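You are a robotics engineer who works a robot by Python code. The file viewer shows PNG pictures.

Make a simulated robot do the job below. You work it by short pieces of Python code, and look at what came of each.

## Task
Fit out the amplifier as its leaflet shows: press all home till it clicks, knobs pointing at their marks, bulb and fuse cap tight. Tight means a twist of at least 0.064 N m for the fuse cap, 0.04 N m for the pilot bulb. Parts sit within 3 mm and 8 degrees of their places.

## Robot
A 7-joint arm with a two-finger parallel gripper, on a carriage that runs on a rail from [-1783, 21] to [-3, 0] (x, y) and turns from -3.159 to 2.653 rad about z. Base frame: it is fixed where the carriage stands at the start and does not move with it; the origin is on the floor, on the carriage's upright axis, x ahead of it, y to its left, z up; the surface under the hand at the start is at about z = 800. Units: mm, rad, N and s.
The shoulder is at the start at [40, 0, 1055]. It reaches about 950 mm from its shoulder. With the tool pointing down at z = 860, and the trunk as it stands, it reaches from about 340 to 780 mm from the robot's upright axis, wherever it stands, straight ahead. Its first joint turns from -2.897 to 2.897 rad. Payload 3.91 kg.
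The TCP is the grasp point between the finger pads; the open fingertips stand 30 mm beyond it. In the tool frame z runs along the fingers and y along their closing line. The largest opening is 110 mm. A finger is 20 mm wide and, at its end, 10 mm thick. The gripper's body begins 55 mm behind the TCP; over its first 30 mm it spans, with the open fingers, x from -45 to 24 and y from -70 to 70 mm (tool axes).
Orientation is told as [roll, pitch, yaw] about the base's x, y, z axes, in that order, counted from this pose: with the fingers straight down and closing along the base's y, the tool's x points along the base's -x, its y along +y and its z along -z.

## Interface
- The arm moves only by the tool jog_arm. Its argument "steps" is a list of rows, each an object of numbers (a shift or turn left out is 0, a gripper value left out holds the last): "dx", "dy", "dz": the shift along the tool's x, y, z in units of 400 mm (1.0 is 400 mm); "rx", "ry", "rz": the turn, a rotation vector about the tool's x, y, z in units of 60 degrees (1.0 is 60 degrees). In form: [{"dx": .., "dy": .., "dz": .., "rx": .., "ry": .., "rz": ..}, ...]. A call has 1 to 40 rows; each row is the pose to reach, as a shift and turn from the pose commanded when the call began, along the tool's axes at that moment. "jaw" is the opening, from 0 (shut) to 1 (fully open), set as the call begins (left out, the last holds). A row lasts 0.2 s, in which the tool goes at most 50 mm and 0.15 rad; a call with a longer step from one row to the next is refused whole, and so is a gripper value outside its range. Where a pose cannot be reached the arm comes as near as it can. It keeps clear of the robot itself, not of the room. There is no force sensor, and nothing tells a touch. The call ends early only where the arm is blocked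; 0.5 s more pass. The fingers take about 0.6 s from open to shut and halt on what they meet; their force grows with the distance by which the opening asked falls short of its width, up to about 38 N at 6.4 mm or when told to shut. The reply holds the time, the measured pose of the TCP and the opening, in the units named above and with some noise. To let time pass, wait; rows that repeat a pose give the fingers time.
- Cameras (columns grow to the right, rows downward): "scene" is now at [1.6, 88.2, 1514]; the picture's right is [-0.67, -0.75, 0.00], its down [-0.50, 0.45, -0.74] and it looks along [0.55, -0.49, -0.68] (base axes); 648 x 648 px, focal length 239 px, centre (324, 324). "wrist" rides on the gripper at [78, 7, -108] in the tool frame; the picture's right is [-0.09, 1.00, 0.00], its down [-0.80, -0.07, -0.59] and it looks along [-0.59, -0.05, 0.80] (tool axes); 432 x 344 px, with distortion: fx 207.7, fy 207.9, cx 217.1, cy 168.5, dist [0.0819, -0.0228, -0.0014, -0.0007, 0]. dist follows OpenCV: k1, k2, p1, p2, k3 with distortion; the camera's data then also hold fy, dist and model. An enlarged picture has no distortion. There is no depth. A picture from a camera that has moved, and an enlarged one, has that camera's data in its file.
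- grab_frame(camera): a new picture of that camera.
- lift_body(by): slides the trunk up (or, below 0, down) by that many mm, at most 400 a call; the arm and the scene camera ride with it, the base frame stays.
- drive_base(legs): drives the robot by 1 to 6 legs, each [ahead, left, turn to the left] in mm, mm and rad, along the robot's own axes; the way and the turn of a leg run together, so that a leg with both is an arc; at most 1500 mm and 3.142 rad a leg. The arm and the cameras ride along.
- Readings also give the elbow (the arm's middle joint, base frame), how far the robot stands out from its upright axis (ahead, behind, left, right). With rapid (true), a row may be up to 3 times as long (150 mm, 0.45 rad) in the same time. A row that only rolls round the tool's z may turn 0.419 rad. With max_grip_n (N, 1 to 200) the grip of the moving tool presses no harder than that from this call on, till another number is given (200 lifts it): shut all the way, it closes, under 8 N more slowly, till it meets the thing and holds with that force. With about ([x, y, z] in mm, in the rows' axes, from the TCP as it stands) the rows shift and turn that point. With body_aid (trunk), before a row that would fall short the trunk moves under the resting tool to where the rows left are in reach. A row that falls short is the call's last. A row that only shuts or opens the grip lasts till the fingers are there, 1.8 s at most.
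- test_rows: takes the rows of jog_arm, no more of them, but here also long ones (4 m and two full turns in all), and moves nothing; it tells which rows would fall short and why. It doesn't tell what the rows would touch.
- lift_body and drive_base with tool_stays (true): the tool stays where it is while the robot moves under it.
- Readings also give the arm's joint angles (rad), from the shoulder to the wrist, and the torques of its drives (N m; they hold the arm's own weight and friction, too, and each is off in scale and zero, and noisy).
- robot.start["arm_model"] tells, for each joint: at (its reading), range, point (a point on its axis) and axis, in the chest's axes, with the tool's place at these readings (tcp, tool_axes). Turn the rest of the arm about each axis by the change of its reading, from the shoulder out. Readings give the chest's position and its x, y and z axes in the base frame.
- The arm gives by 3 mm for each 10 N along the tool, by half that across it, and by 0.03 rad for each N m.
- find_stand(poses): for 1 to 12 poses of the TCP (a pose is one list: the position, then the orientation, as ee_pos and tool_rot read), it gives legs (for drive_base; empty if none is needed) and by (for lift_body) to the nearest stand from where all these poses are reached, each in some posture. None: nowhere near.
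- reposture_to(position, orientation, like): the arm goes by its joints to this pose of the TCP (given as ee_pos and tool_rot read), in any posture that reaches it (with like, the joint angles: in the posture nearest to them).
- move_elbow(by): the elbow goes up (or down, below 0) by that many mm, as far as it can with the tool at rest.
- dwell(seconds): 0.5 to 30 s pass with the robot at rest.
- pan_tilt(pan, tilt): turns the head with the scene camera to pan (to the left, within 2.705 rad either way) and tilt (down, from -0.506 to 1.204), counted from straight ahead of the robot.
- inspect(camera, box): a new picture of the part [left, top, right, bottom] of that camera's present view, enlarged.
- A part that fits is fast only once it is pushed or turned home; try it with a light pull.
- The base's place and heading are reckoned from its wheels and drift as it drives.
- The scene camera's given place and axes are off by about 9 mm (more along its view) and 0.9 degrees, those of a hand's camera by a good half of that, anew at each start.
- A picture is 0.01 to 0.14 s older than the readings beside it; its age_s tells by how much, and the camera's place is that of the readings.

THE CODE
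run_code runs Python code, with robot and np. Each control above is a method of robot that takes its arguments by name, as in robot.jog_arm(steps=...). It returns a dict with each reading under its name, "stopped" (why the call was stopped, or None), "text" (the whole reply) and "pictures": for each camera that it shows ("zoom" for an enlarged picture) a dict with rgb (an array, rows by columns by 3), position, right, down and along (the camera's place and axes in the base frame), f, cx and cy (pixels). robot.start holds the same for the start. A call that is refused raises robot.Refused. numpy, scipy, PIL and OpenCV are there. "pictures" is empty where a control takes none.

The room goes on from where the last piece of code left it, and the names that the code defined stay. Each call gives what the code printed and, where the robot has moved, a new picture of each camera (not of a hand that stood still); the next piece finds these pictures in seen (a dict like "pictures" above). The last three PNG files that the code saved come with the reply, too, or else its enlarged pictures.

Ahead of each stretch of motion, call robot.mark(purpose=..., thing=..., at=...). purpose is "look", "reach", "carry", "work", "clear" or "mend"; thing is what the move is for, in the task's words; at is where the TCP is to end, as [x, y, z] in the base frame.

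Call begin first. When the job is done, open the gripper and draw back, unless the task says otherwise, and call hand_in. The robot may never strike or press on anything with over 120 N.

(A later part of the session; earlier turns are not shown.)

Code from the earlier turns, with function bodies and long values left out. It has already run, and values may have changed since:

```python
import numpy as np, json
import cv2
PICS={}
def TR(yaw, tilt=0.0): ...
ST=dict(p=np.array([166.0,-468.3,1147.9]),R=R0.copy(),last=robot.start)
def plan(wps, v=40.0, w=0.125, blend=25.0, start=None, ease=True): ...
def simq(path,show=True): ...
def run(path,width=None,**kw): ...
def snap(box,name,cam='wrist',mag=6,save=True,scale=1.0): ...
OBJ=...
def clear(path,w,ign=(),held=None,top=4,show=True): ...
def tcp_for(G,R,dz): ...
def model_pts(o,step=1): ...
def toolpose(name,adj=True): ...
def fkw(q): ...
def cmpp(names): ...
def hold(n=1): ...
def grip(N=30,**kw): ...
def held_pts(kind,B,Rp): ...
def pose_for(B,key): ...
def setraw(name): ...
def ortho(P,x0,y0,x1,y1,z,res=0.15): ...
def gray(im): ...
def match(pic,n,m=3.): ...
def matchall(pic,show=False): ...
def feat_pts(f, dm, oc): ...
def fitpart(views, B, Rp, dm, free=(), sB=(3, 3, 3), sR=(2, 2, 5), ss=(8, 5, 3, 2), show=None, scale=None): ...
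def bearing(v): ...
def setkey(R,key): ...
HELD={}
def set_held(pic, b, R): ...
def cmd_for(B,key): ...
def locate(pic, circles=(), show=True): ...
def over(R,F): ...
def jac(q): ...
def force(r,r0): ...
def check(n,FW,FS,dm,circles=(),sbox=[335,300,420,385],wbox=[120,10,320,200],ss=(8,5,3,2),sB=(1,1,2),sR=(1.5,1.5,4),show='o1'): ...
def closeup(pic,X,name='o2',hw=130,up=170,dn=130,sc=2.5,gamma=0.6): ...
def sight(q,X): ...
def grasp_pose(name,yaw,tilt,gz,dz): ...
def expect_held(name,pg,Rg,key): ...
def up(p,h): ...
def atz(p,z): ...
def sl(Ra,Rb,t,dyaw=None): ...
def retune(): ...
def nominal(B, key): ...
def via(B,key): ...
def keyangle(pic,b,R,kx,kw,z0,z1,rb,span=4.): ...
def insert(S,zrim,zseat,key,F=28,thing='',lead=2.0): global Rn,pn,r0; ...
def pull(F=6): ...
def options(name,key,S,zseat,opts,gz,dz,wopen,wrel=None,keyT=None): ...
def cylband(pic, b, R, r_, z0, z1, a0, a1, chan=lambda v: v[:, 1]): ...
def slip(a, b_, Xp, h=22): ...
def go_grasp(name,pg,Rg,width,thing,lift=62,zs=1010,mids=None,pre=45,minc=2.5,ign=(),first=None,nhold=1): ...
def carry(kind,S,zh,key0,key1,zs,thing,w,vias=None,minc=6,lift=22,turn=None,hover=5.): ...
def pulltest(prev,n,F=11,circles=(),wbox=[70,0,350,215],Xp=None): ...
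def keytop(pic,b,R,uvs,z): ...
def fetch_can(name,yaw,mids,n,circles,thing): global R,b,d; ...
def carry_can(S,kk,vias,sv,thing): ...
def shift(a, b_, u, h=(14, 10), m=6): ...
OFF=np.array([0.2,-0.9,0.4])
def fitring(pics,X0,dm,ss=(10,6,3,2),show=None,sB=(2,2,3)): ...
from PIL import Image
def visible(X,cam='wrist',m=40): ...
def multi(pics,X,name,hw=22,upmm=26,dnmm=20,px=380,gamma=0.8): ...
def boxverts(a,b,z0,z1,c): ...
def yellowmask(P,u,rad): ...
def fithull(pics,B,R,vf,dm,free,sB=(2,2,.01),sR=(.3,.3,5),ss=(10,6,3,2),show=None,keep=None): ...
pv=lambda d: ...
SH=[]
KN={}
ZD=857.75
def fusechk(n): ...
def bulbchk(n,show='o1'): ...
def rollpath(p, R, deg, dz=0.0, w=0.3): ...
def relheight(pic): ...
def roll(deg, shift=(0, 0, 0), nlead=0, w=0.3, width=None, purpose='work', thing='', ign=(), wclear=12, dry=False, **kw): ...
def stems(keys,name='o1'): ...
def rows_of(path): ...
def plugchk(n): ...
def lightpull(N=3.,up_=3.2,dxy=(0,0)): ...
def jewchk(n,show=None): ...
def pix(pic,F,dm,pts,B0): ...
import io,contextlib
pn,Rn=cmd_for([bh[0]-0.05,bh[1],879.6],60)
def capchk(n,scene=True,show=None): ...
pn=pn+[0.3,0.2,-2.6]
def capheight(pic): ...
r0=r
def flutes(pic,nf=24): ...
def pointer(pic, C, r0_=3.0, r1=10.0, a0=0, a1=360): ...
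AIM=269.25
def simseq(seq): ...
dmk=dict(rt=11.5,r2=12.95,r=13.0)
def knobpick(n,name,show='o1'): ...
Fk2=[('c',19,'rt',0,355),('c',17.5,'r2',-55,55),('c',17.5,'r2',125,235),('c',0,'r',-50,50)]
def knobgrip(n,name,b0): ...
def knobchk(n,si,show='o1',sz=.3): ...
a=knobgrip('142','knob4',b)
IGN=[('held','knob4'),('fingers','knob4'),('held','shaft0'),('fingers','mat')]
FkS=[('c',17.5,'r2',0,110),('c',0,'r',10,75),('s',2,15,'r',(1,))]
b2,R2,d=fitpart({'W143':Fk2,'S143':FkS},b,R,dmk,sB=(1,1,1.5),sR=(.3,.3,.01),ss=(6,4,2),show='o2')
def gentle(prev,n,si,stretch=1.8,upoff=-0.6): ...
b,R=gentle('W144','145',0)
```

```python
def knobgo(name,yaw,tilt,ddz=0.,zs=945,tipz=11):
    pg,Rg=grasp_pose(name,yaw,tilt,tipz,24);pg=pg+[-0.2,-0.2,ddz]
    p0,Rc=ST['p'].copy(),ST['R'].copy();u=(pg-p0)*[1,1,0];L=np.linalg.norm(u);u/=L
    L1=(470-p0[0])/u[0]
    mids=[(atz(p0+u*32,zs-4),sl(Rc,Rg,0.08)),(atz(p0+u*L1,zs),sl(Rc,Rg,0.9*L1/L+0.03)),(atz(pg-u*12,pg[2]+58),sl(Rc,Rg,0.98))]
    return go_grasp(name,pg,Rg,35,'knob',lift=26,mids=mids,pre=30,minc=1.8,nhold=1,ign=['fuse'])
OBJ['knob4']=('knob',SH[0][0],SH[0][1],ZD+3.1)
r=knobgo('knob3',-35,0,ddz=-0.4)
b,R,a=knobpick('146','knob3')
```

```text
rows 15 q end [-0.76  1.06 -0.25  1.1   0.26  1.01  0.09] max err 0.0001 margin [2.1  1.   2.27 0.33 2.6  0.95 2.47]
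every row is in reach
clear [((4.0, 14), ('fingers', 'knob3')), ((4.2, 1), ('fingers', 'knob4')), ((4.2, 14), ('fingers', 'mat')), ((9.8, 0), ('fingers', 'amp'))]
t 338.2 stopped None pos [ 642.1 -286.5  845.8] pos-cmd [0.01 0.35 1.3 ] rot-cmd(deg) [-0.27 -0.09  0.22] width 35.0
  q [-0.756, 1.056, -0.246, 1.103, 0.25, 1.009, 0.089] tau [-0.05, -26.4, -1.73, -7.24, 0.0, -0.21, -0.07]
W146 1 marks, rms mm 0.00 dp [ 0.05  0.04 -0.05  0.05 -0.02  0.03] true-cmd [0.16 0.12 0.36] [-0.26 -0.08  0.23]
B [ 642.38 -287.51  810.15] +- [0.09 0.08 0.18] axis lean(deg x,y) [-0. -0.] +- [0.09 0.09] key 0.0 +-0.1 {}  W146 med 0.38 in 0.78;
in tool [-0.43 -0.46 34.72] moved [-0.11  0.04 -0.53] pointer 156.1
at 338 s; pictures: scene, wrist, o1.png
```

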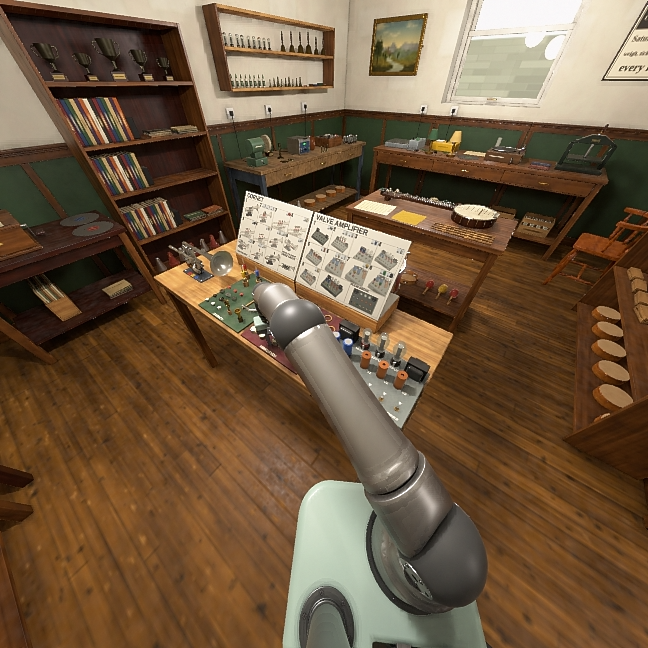

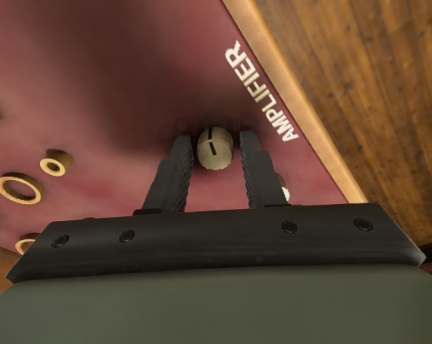

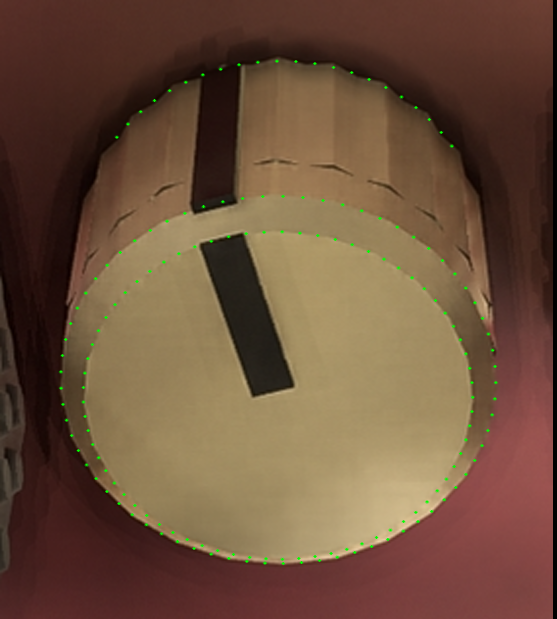

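```python
def knobcarry(name,si,a,turn,hover=3.3):
    global IGN
    IGN=[('held',name),('fingers',name),('held','shaft%d'%si),('fingers','mat')]
    B0=ST['p']+OFF+ST['R']@HELD['B'];S=SH[si];u=(S-B0)*[1,1,0];L=np.linalg.norm(u);u/=L;L1=(475-B0[0])/u[0];L2=(335-B0[0])/u[0]
    vias=[(atz(B0+u*14,860),0.06),(atz(B0+u*L1,905),0.95*L1/L),(atz(B0+u*L2,906),0.95*L2/L),(atz(S-u*8,900),0.98)]
    return carry('knob',S,873.7,a,AIM,905,'knob',26,vias=vias,lift=16,hover=hover,minc=4,turn=turn)
a=knobgrip('147','knob3',b)
r=knobcarry('knob3',1,a,(AIM-a)%360)
b,R=knobchk('148',1)
```

```text
t 339.2 stopped None pos [ 642.2 -288.2  845.2] pos-cmd [ 0.09 -0.73  0.7 ] rot-cmd(deg) [-0.27 -0.09  0.22] width 24.5
  q [-0.754, 1.059, -0.246, 1.098, 0.25, 1.011, 0.089] tau [0.13, -26.11, -1.89, -7.38, -0.04, -0.08, -0.05]
W147 2 marks, rms mm 0.02 dp [ 0.64 -0.14  0.04  0.42 -0.71 -0.44] true-cmd [ 0.8  -0.33  0.42] [-0.21 -0.08  0.16]
B [ 642.77 -287.81  810.09] +- [0.13 0.12 0.2 ] axis lean(deg x,y) [0.02 0.01] +- [0.26 0.24] key 360.0 +-0.1 {}  W147 med 0.38 in 0.77;
in tool [ 0.22 -0.02 34.84] pointer 155.7
rows 19 q end [-0.09  0.28  0.11  2.34 -0.05  0.52 -2.16] max err 0.0001 margin [2.11 1.01 2.32 0.22 2.61 0.98 0.84]
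every row is in reach
clear [((9.3, 8), ('held', 'fcap')), ((12.1, 18), ('fingers', 'shaft1')), ((13.8, 18), ('fingers', 'knob4')), ((14.2, 8), ('held', 'fuse'))]
t 343.5 stopped None pos [ 259.4 -294.4  911.8] pos-cmd [ 0.91 -0.33  0.36] rot-cmd(deg) [-0.08  0.   -0.05] width 24.4
  q [-0.122, 0.278, 0.066, 2.342, -0.031, 0.522, -2.173] tau [-0.08, -12.26, 0.36, -5.07, -0.13, -0.21, -0.01]
W148 5 marks, rms mm 0.03 dp [ 0.42  0.04  0.11 -0.16 -0.53  0.41] true-cmd [ 0.96 -0.66  0.58] [-0.12 -0.03 -0.08]
B [ 259.49 -294.92  877.1 ] +- [0.11 0.15 0.19] axis lean(deg x,y) [0.02 0.18] +- [0.24 0.31] key 269.2 +-0.0 {}  W148 med 0.37 in 0.82;
hand-based [ 0.77  0.17 19.38] offset [ 0.75  0.16 19.3 ] in tool [ 0.23  0.01 34.91] pointer 269.4
at 343 s; pictures: scene, wrist, o1.png
```

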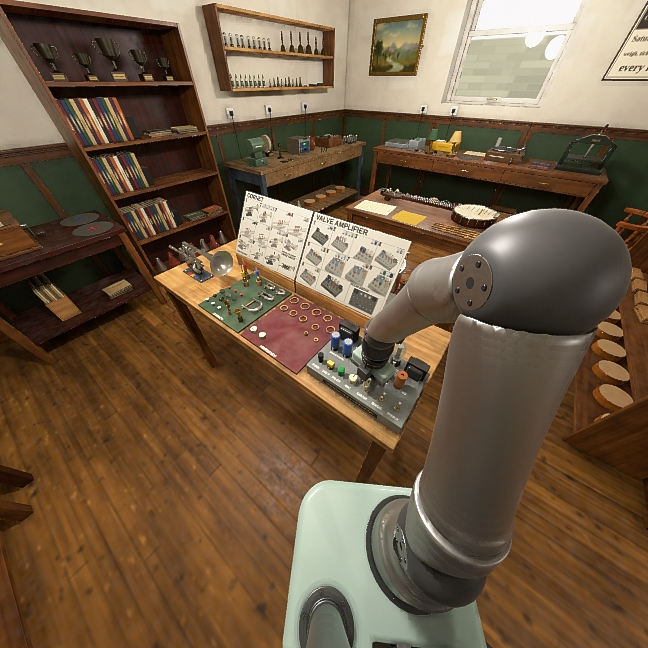

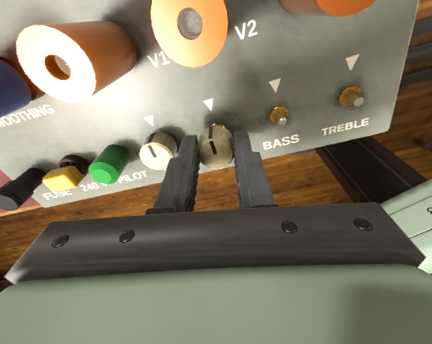

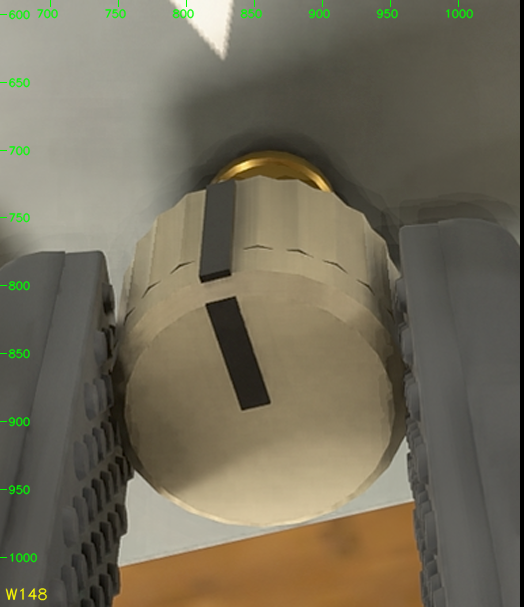

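```python
set_held('W148',b,R)
r=insert(SH[1],873.7,ZD+3.1,AIM,F=21,thing='knob',lead=1.2)
b,R=knobchk('149',1)
```

```text
t 345.1 stopped None pos [ 259.  -294.1  896.7] pos-cmd [1.26 0.21 7.81] rot-cmd(deg) [-0.26  0.02 -0.01] width 24.4
  q [-0.12, 0.319, 0.066, 2.349, -0.038, 0.473, -2.168] tau [0.08, -7.05, 0.24, -2.44, -0.03, -0.55, -0.04]
  force on tool about [-0.9  1.  15.8] dtau [ 0.16  5.21 -0.12  2.63  0.1  -0.34 -0.03]
W149 4 marks, rms mm 0.04 dp [ 0.48 -0.2  -0.46 -0.12 -0.27  0.33] true-cmd [ 0.94 -0.48  6.94] [-0.29 -0.06 -0.03]
B [ 258.77 -294.96  860.87] +- [0.11 0.15 0.2 ] axis lean(deg x,y) [-0.04  0.18] +- [0.25 0.31] key 269.3 +-0.0 {}  W149 med 0.39 in 0.76;
hand-based [0.02 0.1  3.11] offset [0.02 0.13 3.07] in tool [ 0.21  0.01 34.95] pointer 269.2
at 345 s; pictures: scene, wrist, o1.png
```

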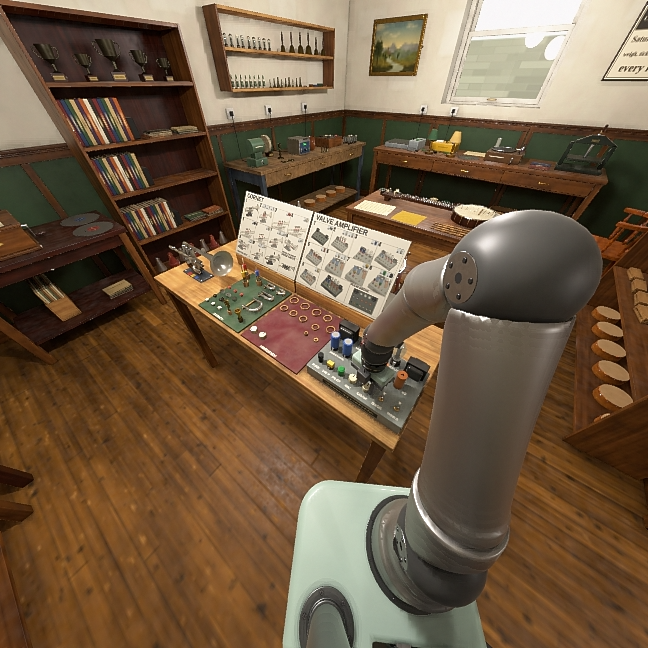

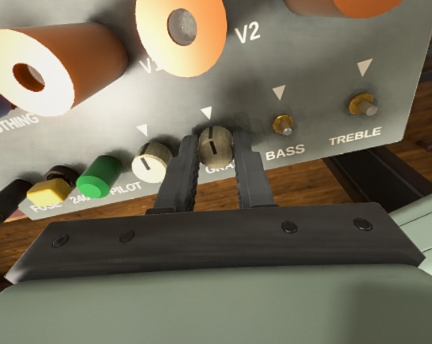

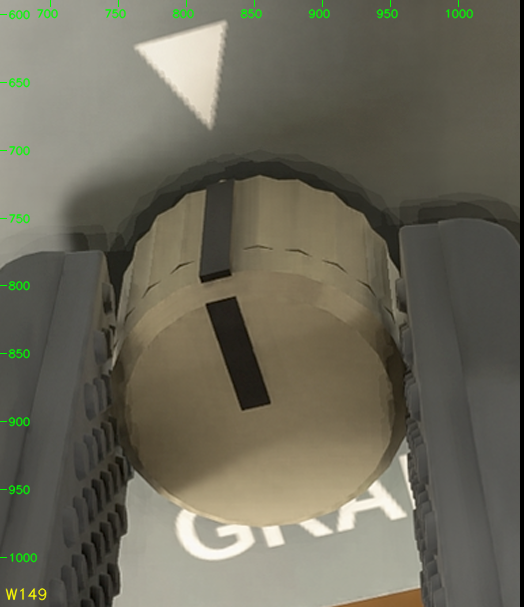

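```python
b,R=gentle('W149','150',1,stretch=1.7,upoff=-0.4)
Image.new('RGB',(8,8)).save('x.png')
```

```text
t 346.1 stopped None pos [ 259.1 -294.1  896.7] pos-cmd [ 1.36  0.23 -1.22] rot-cmd(deg) [-0.26  0.02 -0.01] width 24.4
  q [-0.12, 0.316, 0.068, 2.351, -0.038, 0.475, -2.168] tau [0.39, -15.45, 0.44, -5.54, -0.07, 0.05, -0.03]
  force on tool about [ 1.5 -1.1 -9.1] dtau [ 0.47 -3.19  0.08 -0.47  0.06  0.26 -0.02]
W150 4 marks, rms mm 0.03 dp [ 0.47 -0.65 -0.7  -0.38 -0.2   0.02] true-cmd [ 0.95 -0.47 -2.08] [-0.28 -0.04 -0.01]
B [ 258.76 -294.95  860.88] +- [0.11 0.15 0.2 ] axis lean(deg x,y) [-0.03  0.13] +- [0.25 0.3 ] key 269.3 +-0.0 {}  W150 med 0.38 in 0.76;
hand-based [-0.    0.1   3.13] offset [0.02 0.14 3.08] in tool [ 0.19  0.   34.97] pointer 269.2
hand rose [-0.   -0.01  0.02] (free would be 1.7)
at 346 s; pictures: scene, wrist, x.png
```

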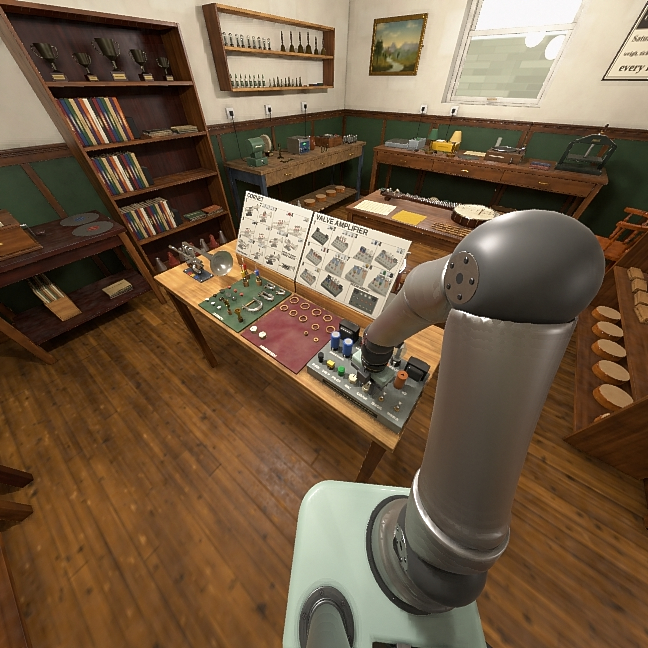

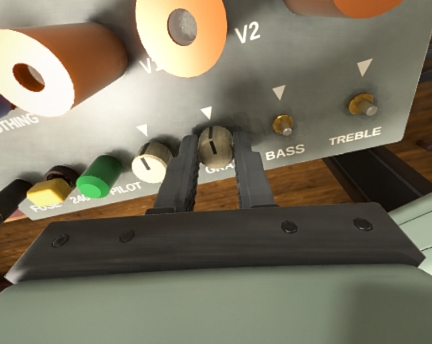

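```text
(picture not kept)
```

```python
OBJ['knob3']=('knob',SH[1][0],SH[1][1],ZD+3.1)
r=knobgo('knob1',5,15,ddz=0.0,tipz=11.5)
b,R,a=knobpick('151','knob1')
```

```text
rows 19 q end [-0.7   1.23 -0.11  0.74  0.27  0.95 -0.56] max err 0.0001 margin [2.16 0.83 2.45 0.22 2.6  1.03 0.83]
every row is in reach
clear [((2.7, 18), ('fingers', 'mat')), ((3.2, 0), ('fingers', 'knob3')), ((3.6, 18), ('fingers', 'knob1')), ((7.0, 1.5), ('fingers', 'knob4'))]
t 350.6 stopped None pos [ 747.9 -278.4  845.5] pos-cmd [0.99 0.47 0.92] rot-cmd(deg) [-0.27 -0.04  0.03] width 34.7
  q [-0.693, 1.232, -0.089, 0.735, 0.232, 0.948, -0.543] tau [-0.01, -28.89, -0.08, -8.32, 0.18, -0.43, -0.09]
W151 1 marks, rms mm 0.01 dp [ 0.53 -0.05  0.57 -0.02 -0.22 -0.01] true-cmd [1.11 0.01 1.12] [-0.28  0.01 -0.02]
B [ 753.78 -279.    810.08] +- [0.18 0.05 0.17] axis lean(deg x,y) [ 0. -0.] +- [0.09 0.09] key 0.0 +-0.1 {}  W151 med 0.42 in 0.84;
in tool [ 3.68 -0.46 35.9 ] moved [ 0.28  0.03 -0.27] pointer 69.8
at 351 s; pictures: scene, wrist, o1.png
```

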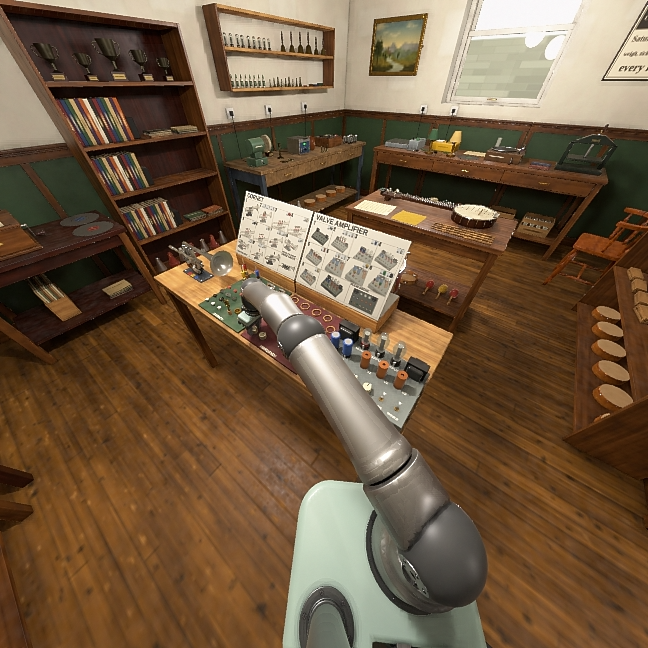

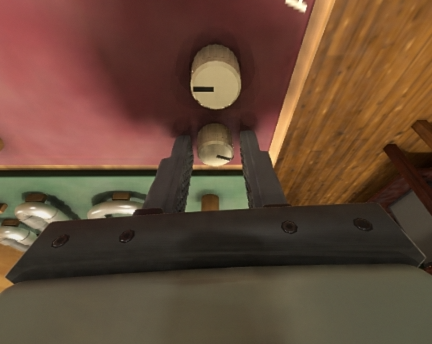

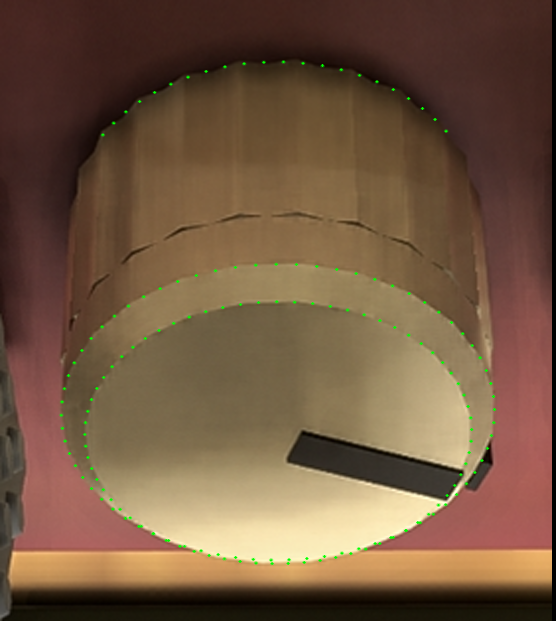

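```python
a=knobgrip('152','knob1',b)
pw,Rw=toolpose('W152');set_held('W152',pw+Rw@HELD['B'],setkey(Rw@HELD['R'],a-0.7));a-=0.7
r=knobcarry('knob1',3,a,(AIM-a)%360-360)
b,R=knobchk('153',3)
```

```text
t 351.8 stopped None pos [ 745.1 -279.2  845.7] pos-cmd [-1.22  0.25  1.29] rot-cmd(deg) [-0.27 -0.04  0.03] width 25.3
  q [-0.693, 1.229, -0.089, 0.74, 0.232, 0.944, -0.545] tau [0.46, -28.17, -0.17, -8.93, 0.1, -0.43, -0.07]
W152 1 marks, rms mm 0.01 dp [ 0.58 -0.73  0.52 -0.23 -0.25 -0.14] true-cmd [ 0.33 -0.33  1.34] [-0.3   0.    0.02]
B [ 753.29 -279.37  810.45] +- [0.24 0.1  0.2 ] axis lean(deg x,y) [-0.14 -0.02] +- [0.27 0.21] key 360.0 +-0.1 {}  W152 med 0.42 in 0.76;
in tool [ 2.69  0.01 35.82] pointer 69.4
rows 24 q end [-1.22  0.5  -1.23  2.49  0.42  0.55  1.34] max err 0.0001 margin [1.48 0.84 1.26 0.07 2.44 1.05 1.65]
every row is in reach
clear [((8.9, 10.5), ('held', 'fcap')), ((12.3, 23), ('fingers', 'shaft3')), ((13.2, 10.5), ('fingers', 'fcap')), ((14.2, 11), ('held', 'fuse'))]
t 357.1 stopped None pos [ 165.2 -290.   911.6] pos-cmd [ 0.76  0.25 -0.31] rot-cmd(deg) [-0.24  0.16  0.03] width 25.3
  q [-1.243, 0.532, -1.257, 2.494, 0.475, 0.56, 1.288] tau [0.78, -9.65, -3.28, -4.17, -0.04, -0.32, -0.08]
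W153 4 marks, rms mm 0.02 dp [ 0.2  -0.18 -0.59  0.16 -0.25  0.38] true-cmd [ 0.69 -0.06 -0.48] [-0.21  0.07 -0.04]
B [ 159.38 -293.    876.31] +- [0.21 0.12 0.19] axis lean(deg x,y) [0.03 0.18] +- [0.27 0.21] key 269.2 +-0.0 {}  W153 med 0.32 in 0.81;
hand-based [ 0.44  0.72 18.34] offset [ 0.74  0.82 18.51] in tool [ 2.94  0.05 35.57] pointer 269.7
at 357 s; pictures: scene, wrist, o1.png
```

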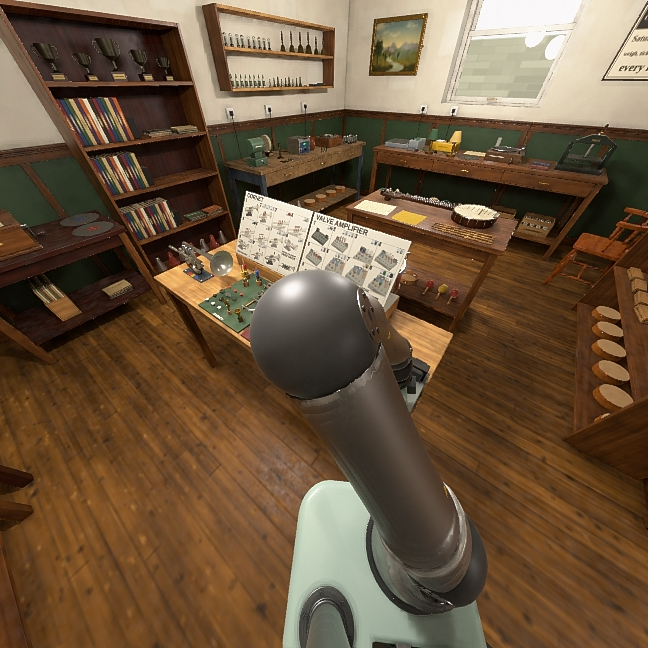

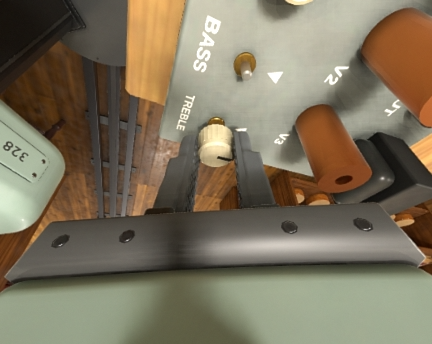

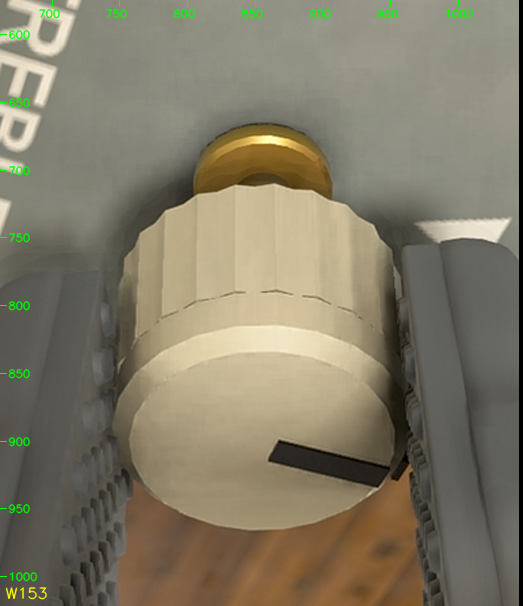

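```python
hb,_,_=fitpart({'W153':[('c',0,'ro',-65,65),('c',3.0,'rd',-65,65)]},SH[3],np.eye(3),dict(ro=7.0,rd=6.49),sB=(1,1,.01),sR=(.01,.01,.1),ss=(4,3,2));print('disc seen',hb-SH[3])
pw,Rw=toolpose('W153');bm=(b+pw+Rw@HELD['B'])/2-np.clip(hb-SH[3],-.3,.3)*[0.7,0.7,0];print(bm-SH[3])
set_held('W153',bm,setkey(R,269.2))
pt,Rt=cmd_for([SH[3][0],SH[3][1],ZD+3.1],AIM);t=robot.test_rows(steps=rows_of([(pt+over(Rt,21),Rt)]))['text'];print(t);simq([(pt+over(Rt,21),Rt)]);assert t.startswith('every row')
r=insert(SH[3],873.7,ZD+3.1,AIM,F=21,thing='knob',lead=1.2)
b,R=knobchk('154',3)
```

```text
B [ 158.46 -293.79  857.8 ] +- [0.08 0.09 0.01] axis lean(deg x,y) [0. 0.] +- [0.01 0.01] key 0.0 +-0.1 {}  W153 med 0.69 in 0.65;
disc seen [-0.18  0.03 -0.  ]
[ 0.72  0.74 18.43]
every row is in reach
rows 1 q end [-1.13  0.55 -1.14  2.5   0.54  0.5   1.24] max err 0.0000 margin [1.73 1.51 1.43 0.06 2.33 1.51 1.76]
t 358.9 stopped None pos [ 164.6 -291.9  897.4] pos-cmd [ 1.61 -0.49  6.95] rot-cmd(deg) [-0.22 -0.09 -0.04] width 25.3
  q [-1.154, 0.548, -1.162, 2.498, 0.524, 0.511, 1.248] tau [1.3, -7.63, -1.21, -1.52, 0.44, -0.68, -0.01]
  force on tool about [ 0.9  3.  21.1] dtau [ 0.52  2.02  2.07  2.65  0.48 -0.36  0.07]
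W154 4 marks, rms mm 0.02 dp [-0.17  0.08 -0.21 -0.02  0.07 -0.17] true-cmd [1.01 0.   5.42] [-0.15 -0.14 -0.08]
B [ 158.47 -293.93  860.79] +- [0.21 0.12 0.19] axis lean(deg x,y) [-0.03  0.03] +- [0.27 0.21] key 269.2 +-0.0 {}  W154 med 0.34 in 0.84;
hand-based [-0.26 -0.21  2.83] offset [-0.16 -0.11  2.99] in tool [ 3.01  0.05 35.48] pointer 269.5
at 359 s; pictures: scene, wrist, o1.png
```

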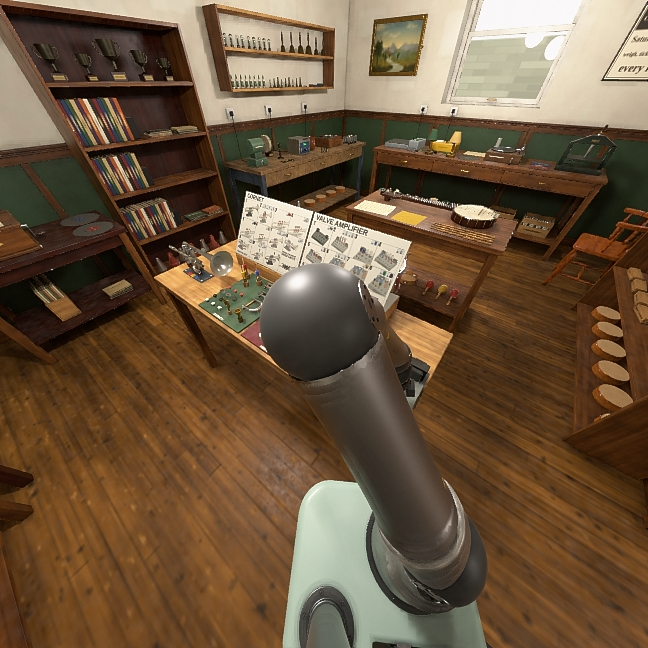

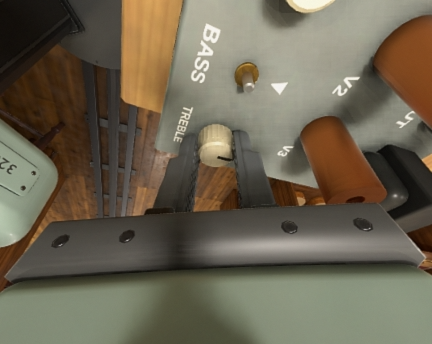

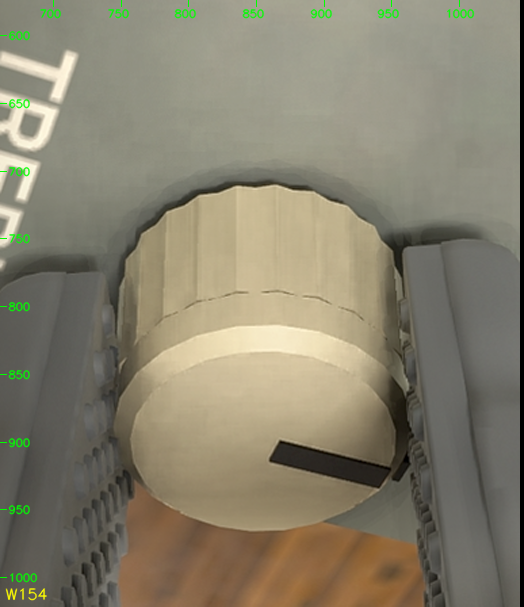

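```python
b,R=gentle('W154','155',3,stretch=1.7,upoff=-0.5)
Image.new('RGB',(8,8)).save('x.png')
OBJ['knob1']=('knob',SH[3][0],SH[3][1],ZD+3.1)
simseq([('knob2',-55,4,2,-1)]);simseq([('knob2',-70,0,2,-1)]);simseq([('knob2',-60,2,2,-1)]);simseq([('knob2',-85,3,2,-1)])
```

```text
t 359.9 stopped None pos [ 164.5 -291.9  897.3] pos-cmd [ 0.8  -0.8  -0.77] rot-cmd(deg) [-0.17 -0.2  -0.04] width 25.3
  q [-1.161, 0.545, -1.168, 2.501, 0.52, 0.511, 1.251] tau [-0.12, -11.02, -4.65, -4.6, -0.5, -0.2, -0.02]
  force on tool about [  0.4  -2.3 -12.1] dtau [-0.9  -1.37 -1.37 -0.43 -0.46  0.12  0.06]
W155 4 marks, rms mm 0.02 dp [-0.06 -0.25 -0.58  0.04 -0.19  0.17] true-cmd [ 0.24 -0.31 -2.3 ] [-0.14 -0.21 -0.03]
B [ 158.38 -293.96  860.74] +- [0.21 0.12 0.19] axis lean(deg x,y) [-0.06  0.01] +- [0.27 0.21] key 269.3 +-0.0 {}  W155 med 0.32 in 0.79;
hand-based [-0.28 -0.22  2.72] offset [-0.25 -0.14  2.94] in tool [ 2.91  0.05 35.44] pointer 269.5
hand rose [-0.06 -0.   -0.1 ] (free would be 1.7)
knob2 pick [-0.86  1.23 -0.47  0.8   0.45  1.13  0.46] err 0.000 margin 0.09(j4) rows 17 [(3.9, ('fingers', 'mat')), (11.2, ('fingers', 'table'))]
   place 2 yaw -56 [-0.63  0.29 -0.6   2.5   0.46  0.37 -0.41] err 0.000 margin 0.07(j4) rows 16 [(4.7, ('fingers', 'amp')), (8.6, ('fingers', 'knob1'))] sight -2
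knob2 pick [-0.83  1.3  -0.52  0.66  0.53  1.27  0.71] err 0.000 margin 0.09(j4) rows 17 [(4.6, ('fingers', 'mat')), (11.9, ('fingers', 'table'))]
   place 2 yaw -71 [-0.7   0.34 -0.68  2.45  0.48  0.47 -0.17] err 0.000 margin 0.12(j4) rows 16 [(5.4, ('fingers', 'amp')), (6.9, ('fingers', 'knob1'))] sight 0
knob2 pick [-0.84  1.26 -0.49  0.73  0.48  1.2   0.54] err 0.000 margin 0.09(j4) rows 17 [(4.3, ('fingers', 'mat')), (11.6, ('fingers', 'table'))]
   place 2 yaw -61 [-0.66  0.31 -0.63  2.47  0.46  0.42 -0.32] err 0.000 margin 0.09(j4) rows 16 [(5.0, ('fingers', 'amp')), (7.6, ('fingers', 'knob1'))] sight 0
knob2 pick [-0.88  1.29 -0.6   0.72  0.56  1.23  0.96] err 0.000 margin 0.09(j4) rows 17 [(4.1, ('fingers', 'mat')), (11.4, ('fingers', 'table'))]
   place 2 yaw -86 [-0.78  0.34 -0.75  2.48  0.51  0.42  0.08] err 0.000 margin 0.09(j4) rows 16 [(4.8, ('fingers', 'amp')), (8.6, ('fingers', 'knob1'))] sight -5
at 360 s; pictures: scene, wrist, x.png
```

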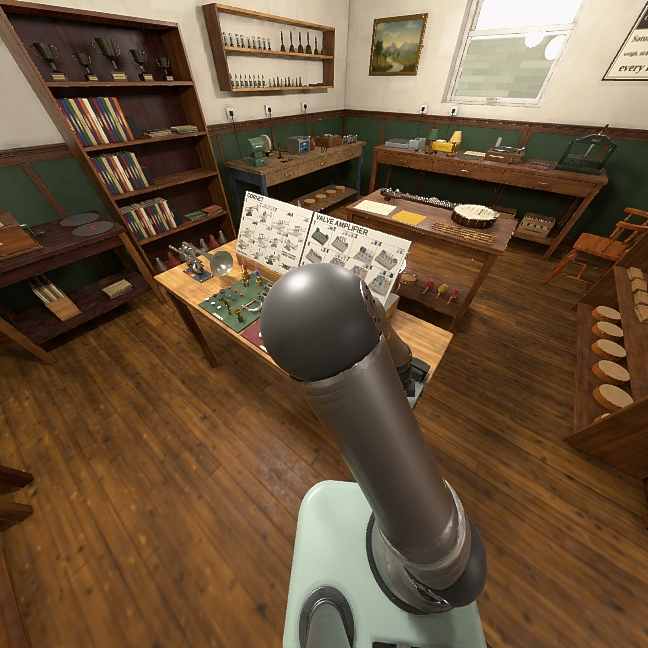

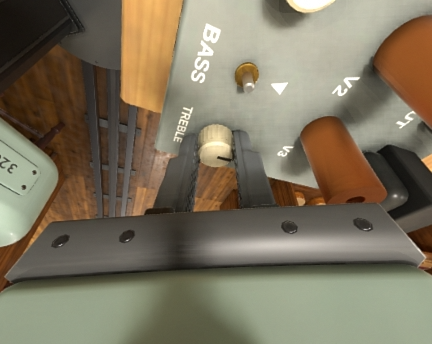

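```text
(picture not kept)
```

```python
r=knobgo('knob2',-52,4,ddz=-0.3)
b,R,a=knobpick('156','knob2')
```

```text
rows 21 q end [-0.85  1.23 -0.46  0.8   0.44  1.13  0.41] max err 0.0001 margin [1.49 0.83 1.25 0.07 2.35 0.85 1.71]
every row is in reach
clear [((3.6, 20), ('fingers', 'mat')), ((3.8, 0), ('fingers', 'knob1')), ((4.2, 20), ('fingers', 'knob2')), ((8.3, 0), ('fingers', 'amp'))]
t 364.6 stopped None pos [ 703.  -276.9  846.4] pos-cmd [ 0.86 -0.59  1.86] rot-cmd(deg) [ 0.02 -0.13 -0.25] width 34.9
  q [-0.855, 1.223, -0.463, 0.806, 0.44, 1.122, 0.407] tau [0.18, -27.18, -2.66, -7.33, 0.0, -0.25, -0.09]
W156 no landmarks
B [ 702.89 -277.45  809.85] +- [0.09 0.13 0.22] axis lean(deg x,y) [0.01 0.  ] +- [0.09 0.1 ] key 360.0 +-0.1 {}  W156 med 0.84 in 0.57;
in tool [ 1.79  0.29 35.92] moved [-0.69  0.87 -0.45] pointer 268.7
at 365 s; pictures: scene, wrist, o1.png
```

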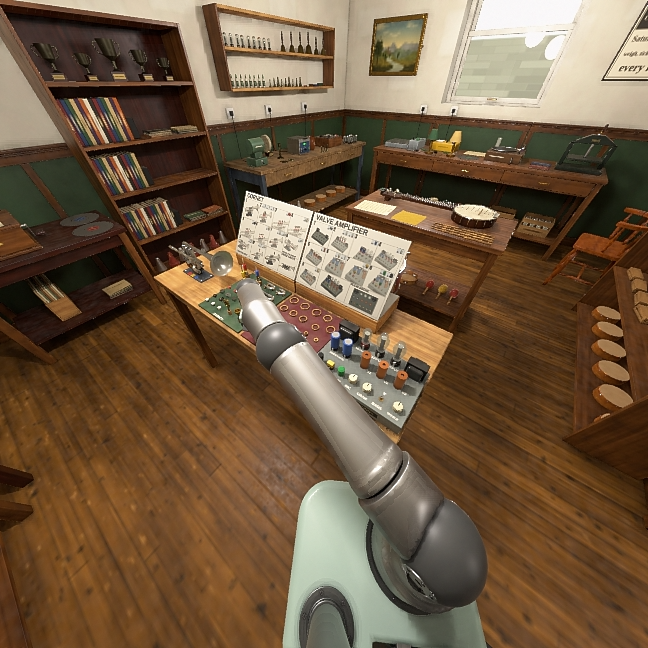

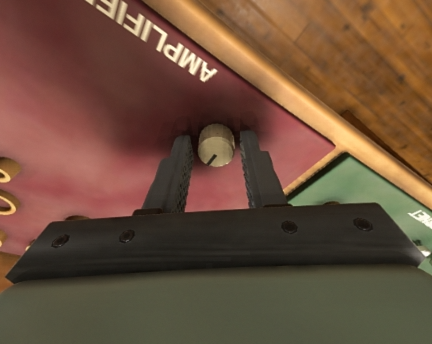

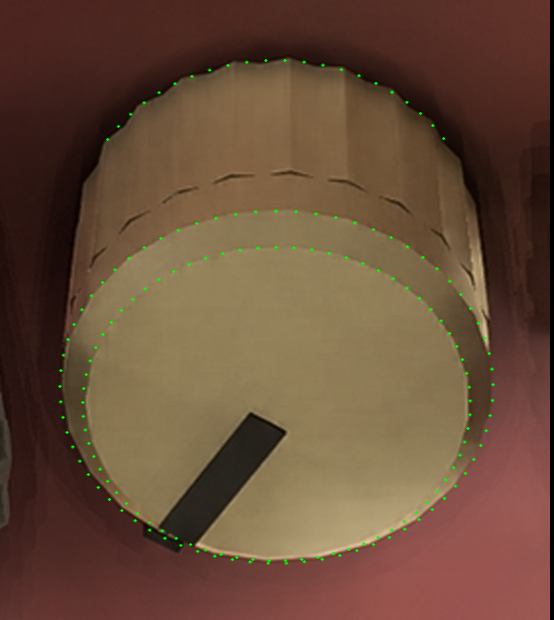

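```python
def sizefit(pic,B0,F=None):
    pw,Rw=toolpose(pic)
    with contextlib.redirect_stdout(io.StringIO()):
        b,R,d=fitpart({pic:F or Fk2},pw+Rw@np.array(B0),np.eye(3),dmk,sB=(4,4,4),sR=(.2,.2,.1),ss=(10,6,4,2))
    return Rw.T@(b-pw),b,R
for pic,B0 in[('W144',[.6,.02,34.69]),('W145',[.6,.02,34.69]),('W149',[.21,0,34.95]),('W150',[.2,0,34.95]),('W154',[2.95,.05,35.46]),('W146',[-.43,-.46,34.72])]:
    print(pic,(sizefit(pic,B0)[0]-B0).round(2))
e,b,R=sizefit('W156',[1.79,.29,35.92]);print('now',e,b-KN['knob2'])
Image.new('RGB',(8,8)).save('x.png')
```

```text
W144 [ 0.04 -0.02 -0.01]
W145 [-0.02 -0.    0.06]
W149 [-0.1   0.03  0.08]
W150 [-0.1   0.01  0.11]
W154 [ 0.17  0.01 -0.17]
W146 [-0.11 -0.01  0.16]
now [ 1.11  0.27 37.22] [-0.23  0.25 -1.7 ]
at 365 s; pictures: x.png
```

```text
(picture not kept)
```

```python
pg=ST['p']+ST['R']@np.array([0.3,0.27,1.7])
run([(pg,ST['R'])]*3,width=0,max_grip_n=30)
snap([70,0,350,215],'W157',save=False);locate('W157')
e,b,R=sizefit('W157',[0.8,0,35.5]);a=pointer('W157',b+R[:,2]*19.1);print(e,a)
a=(a+270.2)/2;set_held('W157',b,setkey(R,a))
r=knobcarry('knob2',2,a,AIM-a)
b,R=knobchk('158',2);print(sizefit('W158',HELD['B'])[0])
```

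```text
t 365.5 stopped None pos [ 703.2 -276.5  844.2] pos-cmd [ 0.96 -0.5   1.38] rot-cmd(deg) [-0.11 -0.16 -0.19] width 24.5
  q [-0.855, 1.227, -0.463, 0.803, 0.44, 1.122, 0.41] tau [-0.13, -28.06, -2.97, -7.31, 0.0, -0.19, -0.04]
W157 no landmarks
[ 0.71  0.01 34.25] 269.8
rows 18 q end [-0.66  0.23 -0.63  2.49  0.36  0.41 -0.38] max err 0.0001 margin [1.92 0.84 1.89 0.08 2.42 0.87 2.6 ]
every row is in reach
clear [((8.9, 8.5), ('held', 'fcap')), ((11.8, 8), ('fingers', 'fcap')), ((11.9, 17), ('fingers', 'shaft2')), ((13.3, 17), ('fingers', 'knob1'))]
t 369.6 stopped None pos [ 207.3 -293.   912.1] pos-cmd [-0.06 -0.81  1.29] rot-cmd(deg) [-0.1   0.09 -0.07] width 24.5
  q [-0.649, 0.23, -0.621, 2.487, 0.344, 0.415, -0.358] tau [0.59, -9.6, -0.77, -5.02, 0.07, -0.27, -0.08]
W158 5 marks, rms mm 0.04 dp [ 0.12  0.21 -0.86  0.31  0.97  0.26] true-cmd [-0.41 -0.63 -0.07] [-0.03  0.17 -0.02]
B [ 207.95 -294.26  876.47] +- [0.13 0.16 0.2 ] axis lean(deg x,y) [0.36 0.07] +- [0.25 0.29] key 269.2 +-0.0 {}  W158 med 0.36 in 0.74;
hand-based [-0.71  0.26 18.73] offset [-0.75  0.18 18.67] in tool [ 0.68 -0.06 34.31] pointer 268.8
[ 0.64  0.04 34.31]
at 370 s; pictures: scene, wrist, o1.png
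```

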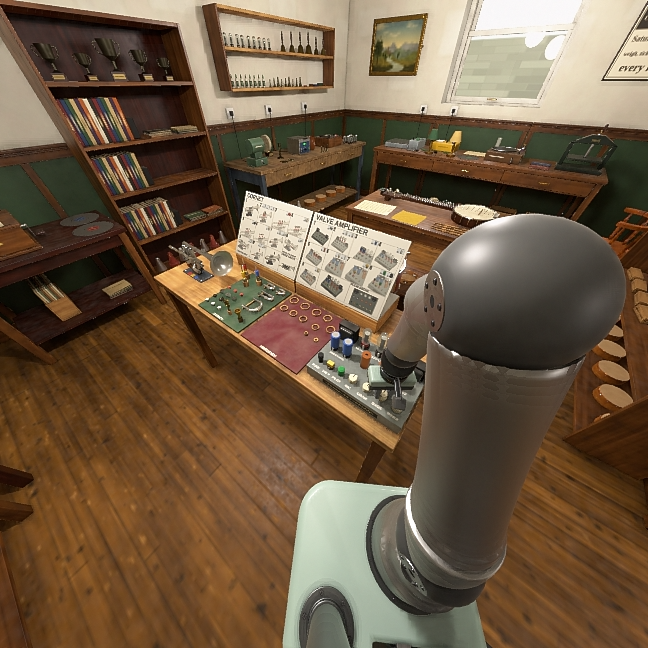

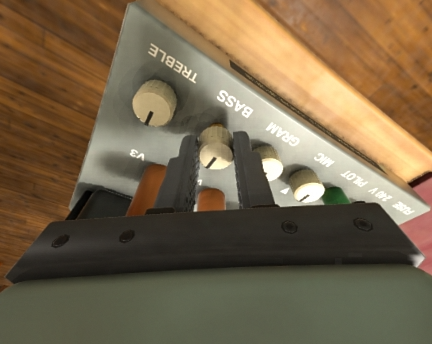

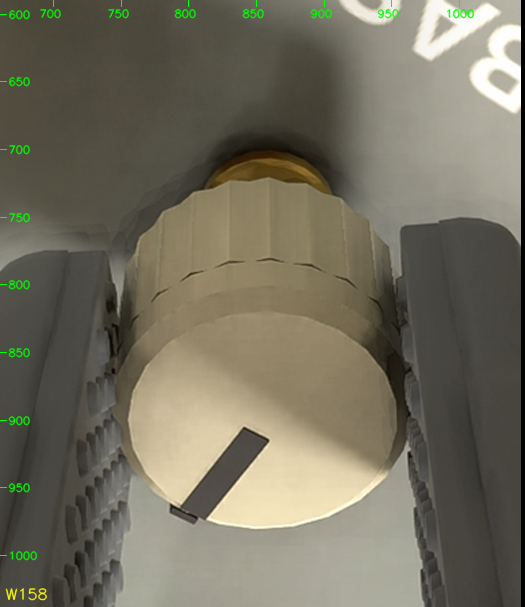

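```python
set_held('W158',b,setkey(R,269.2))
S_=SH[2]+[-0.3,0,0]
pt,Rt=cmd_for([S_[0],S_[1],ZD+3.1],AIM);t=robot.test_rows(steps=rows_of([(pt+over(Rt,21),Rt)]))['text'];print(t);simq([(pt+over(Rt,21),Rt)]);assert t.startswith('every row')
r=insert(S_,873.7,ZD+3.1,AIM,F=21,thing='knob',lead=1.2)
b,R=knobchk('159',2)
```

```text
every row is in reach
rows 1 q end [-0.55  0.29 -0.53  2.5   0.48  0.35 -0.49] max err 0.0000 margin [2.31 1.76 2.04 0.07 2.38 1.66 2.51]
t 371.6 stopped None pos [ 207.5 -293.   895.4] pos-cmd [-0.25 -0.41  6.5 ] rot-cmd(deg) [-0.28 -0.26 -0.25] width 24.5
  q [-0.565, 0.274, -0.541, 2.499, 0.45, 0.356, -0.463] tau [0.41, -4.05, 0.09, -0.78, -0.03, -0.36, -0.03]
  force on tool about [-0.3  0.9 21.7] dtau [-0.18  5.55  0.86  4.24 -0.1  -0.09  0.05]
W159 6 marks, rms mm 0.04 dp [-0.    0.21 -0.1  -0.35  1.2   1.09] true-cmd [-0.36 -0.44  6.24] [-0.32 -0.21 -0.15]
B [ 208.8  -294.59  860.85] +- [0.13 0.15 0.2 ] axis lean(deg x,y) [-0.23  0.07] +- [0.24 0.29] key 269.1 +-0.0 {}  W159 med 0.42 in 0.76;
hand-based [ 0.14 -0.16  3.09] offset [ 0.1  -0.14  3.05] in tool [ 0.72 -0.08 34.34] pointer 8.5
at 372 s; pictures: scene, wrist, o1.png
```

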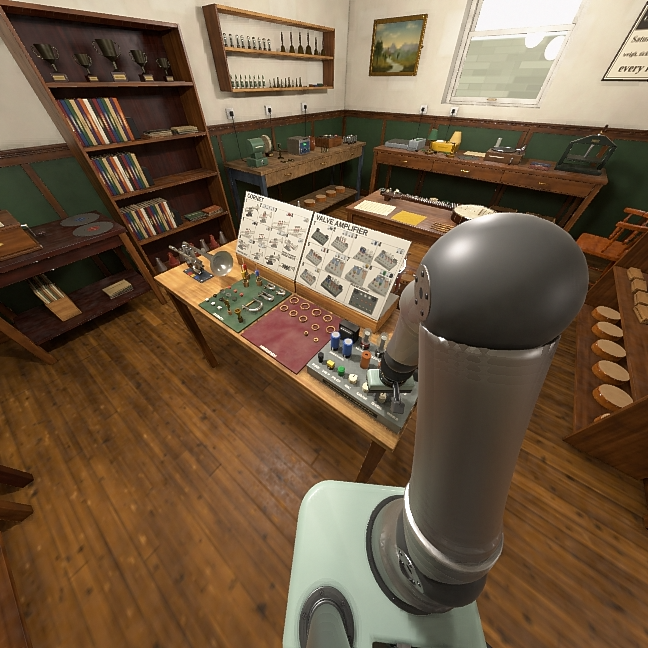

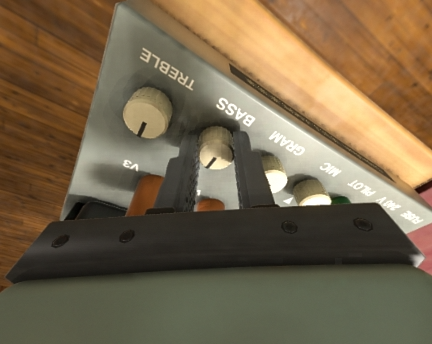

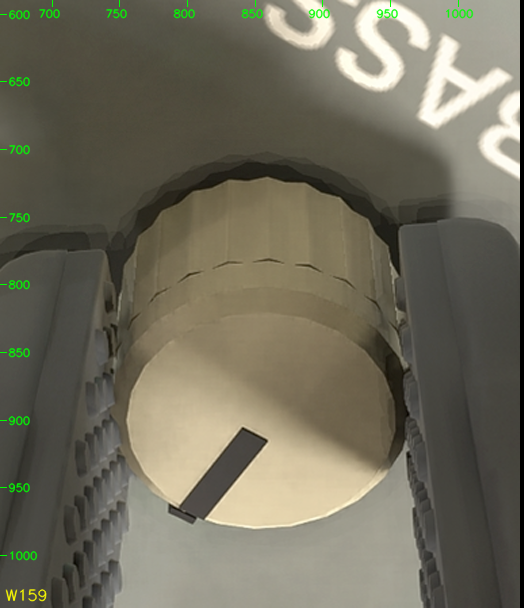

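```python
b,R=gentle('W159','160',2,stretch=1.7,upoff=-0.4)
print(pointer('W160',b+R[:,2]*19.1,a0=235,a1=305))
Image.new('RGB',(8,8)).save('x.png')
```

```text
t 372.5 stopped None pos [ 207.7 -293.   895.4] pos-cmd [ 0.11 -0.59 -1.84] rot-cmd(deg) [-0.4 -0.  -0.1] width 24.5
  q [-0.578, 0.271, -0.552, 2.501, 0.435, 0.358, -0.445] tau [-1.53, -12.67, -0.12, -5.35, 0.24, 0.29, -0.04]
  force on tool about [ -1.9  -4.7 -10.5] dtau [-2.12 -3.07  0.65 -0.33  0.17  0.56  0.04]
W160 6 marks, rms mm 0.03 dp [ 0.27  0.04 -0.47  0.26 -0.46  0.09] true-cmd [-0.06 -0.57 -2.04] [-0.38 -0.02 -0.15]
B [ 208.84 -294.59  860.93] +- [0.13 0.16 0.2 ] axis lean(deg x,y) [-0.03  0.03] +- [0.24 0.29] key 269.1 +-0.0 {}  W160 med 0.40 in 0.80;
hand-based [ 0.17 -0.16  3.15] offset [ 0.14 -0.15  3.13] in tool [ 0.71 -0.08 34.33] pointer 10.2
hand rose [0.14 0.04 0.06] (free would be 1.7)
268.8
at 373 s; pictures: scene, wrist, x.png
```

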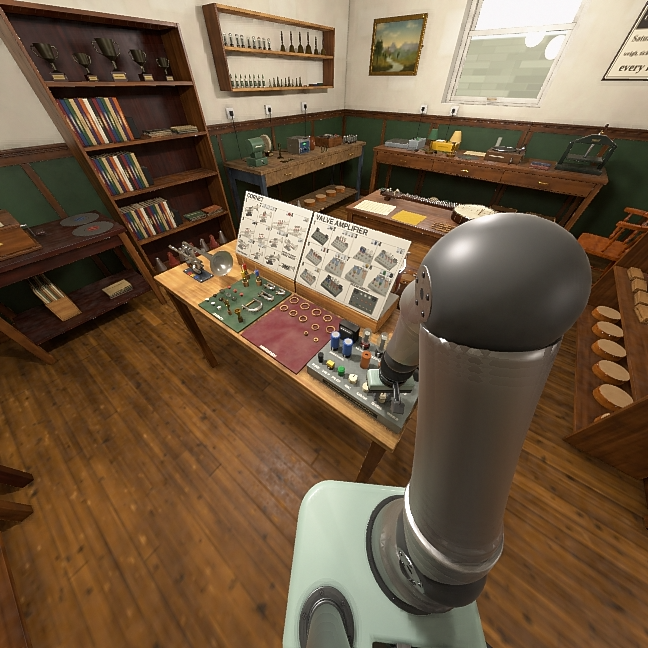

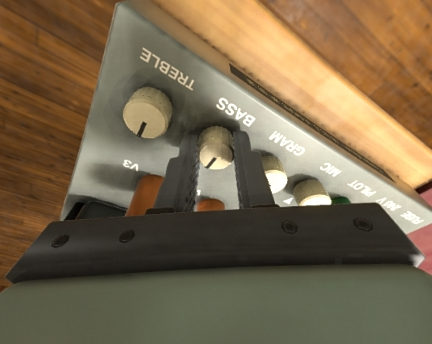

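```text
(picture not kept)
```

```python
OBJ['knob2']=('knob',SH[2][0],SH[2][1],ZD+3.1)
p0,Rc=ST['p'].copy(),ST['R'].copy();pe=np.array([520,-270,1040.]);Re=TR(-15,0)
path=hold(1)+plan([(up(p0,30),Rc,24),(np.array([260,-285,990.]),sl(Rc,Re,.3)),(pe,Re)],w=0.14)
q=simq(path);t=robot.test_rows(steps=rows_of(path))['text'];print(t);c=clear(path,36)
print([min(sight(q,X).values()) for X in([434,-297,890],[428,-370,930],[158,-294,880],[230,-440,950])])
assert c[0][0][0]>2 and t.startswith('every row')
robot.mark(purpose='clear',thing='amplifier',at=pe.tolist())
r=run(path,width=36)
snap([295,305,440,435],'Send',cam='scene',save=False);locate('Send')
Image.fromarray(cv2.resize(PICS['Send']['rgb'],None,fx=1.5,fy=1.5,interpolation=cv2.INTER_CUBIC)).save('a.png')
```

```text
rows 13 q end [-0.88  0.53 -0.44  1.54  0.24  1.13 -0.36] max err 0.0001 margin [1.96 1.53 1.88 0.07 2.43 0.88 2.56]
every row is in reach
clear [((4.3, 1), ('fingers', 'knob2')), ((8.3, 0), ('fingers', 'amp')), ((10.0, 0), ('fingers', 'knob1')), ((10.3, 1), ('fingers', 'knob3'))]
[-17, -39, -43, -18]
t 375.8 stopped None pos [ 518.1 -270.1 1040. ] pos-cmd [-1.9 -0.1  0. ] rot-cmd(deg) [-0.21  0.12 -0.3 ] width 35.5
  q [-0.881, 0.522, -0.431, 1.545, 0.229, 1.126, -0.347] tau [0.0, -19.32, -1.91, -7.8, 0.04, -0.18, -0.01]
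Send 1 marks, rms mm 0.00 dp [ 0.    0.01 -0.01  0.03  0.    0.01]
at 376 s; pictures: scene, wrist, a.png
```

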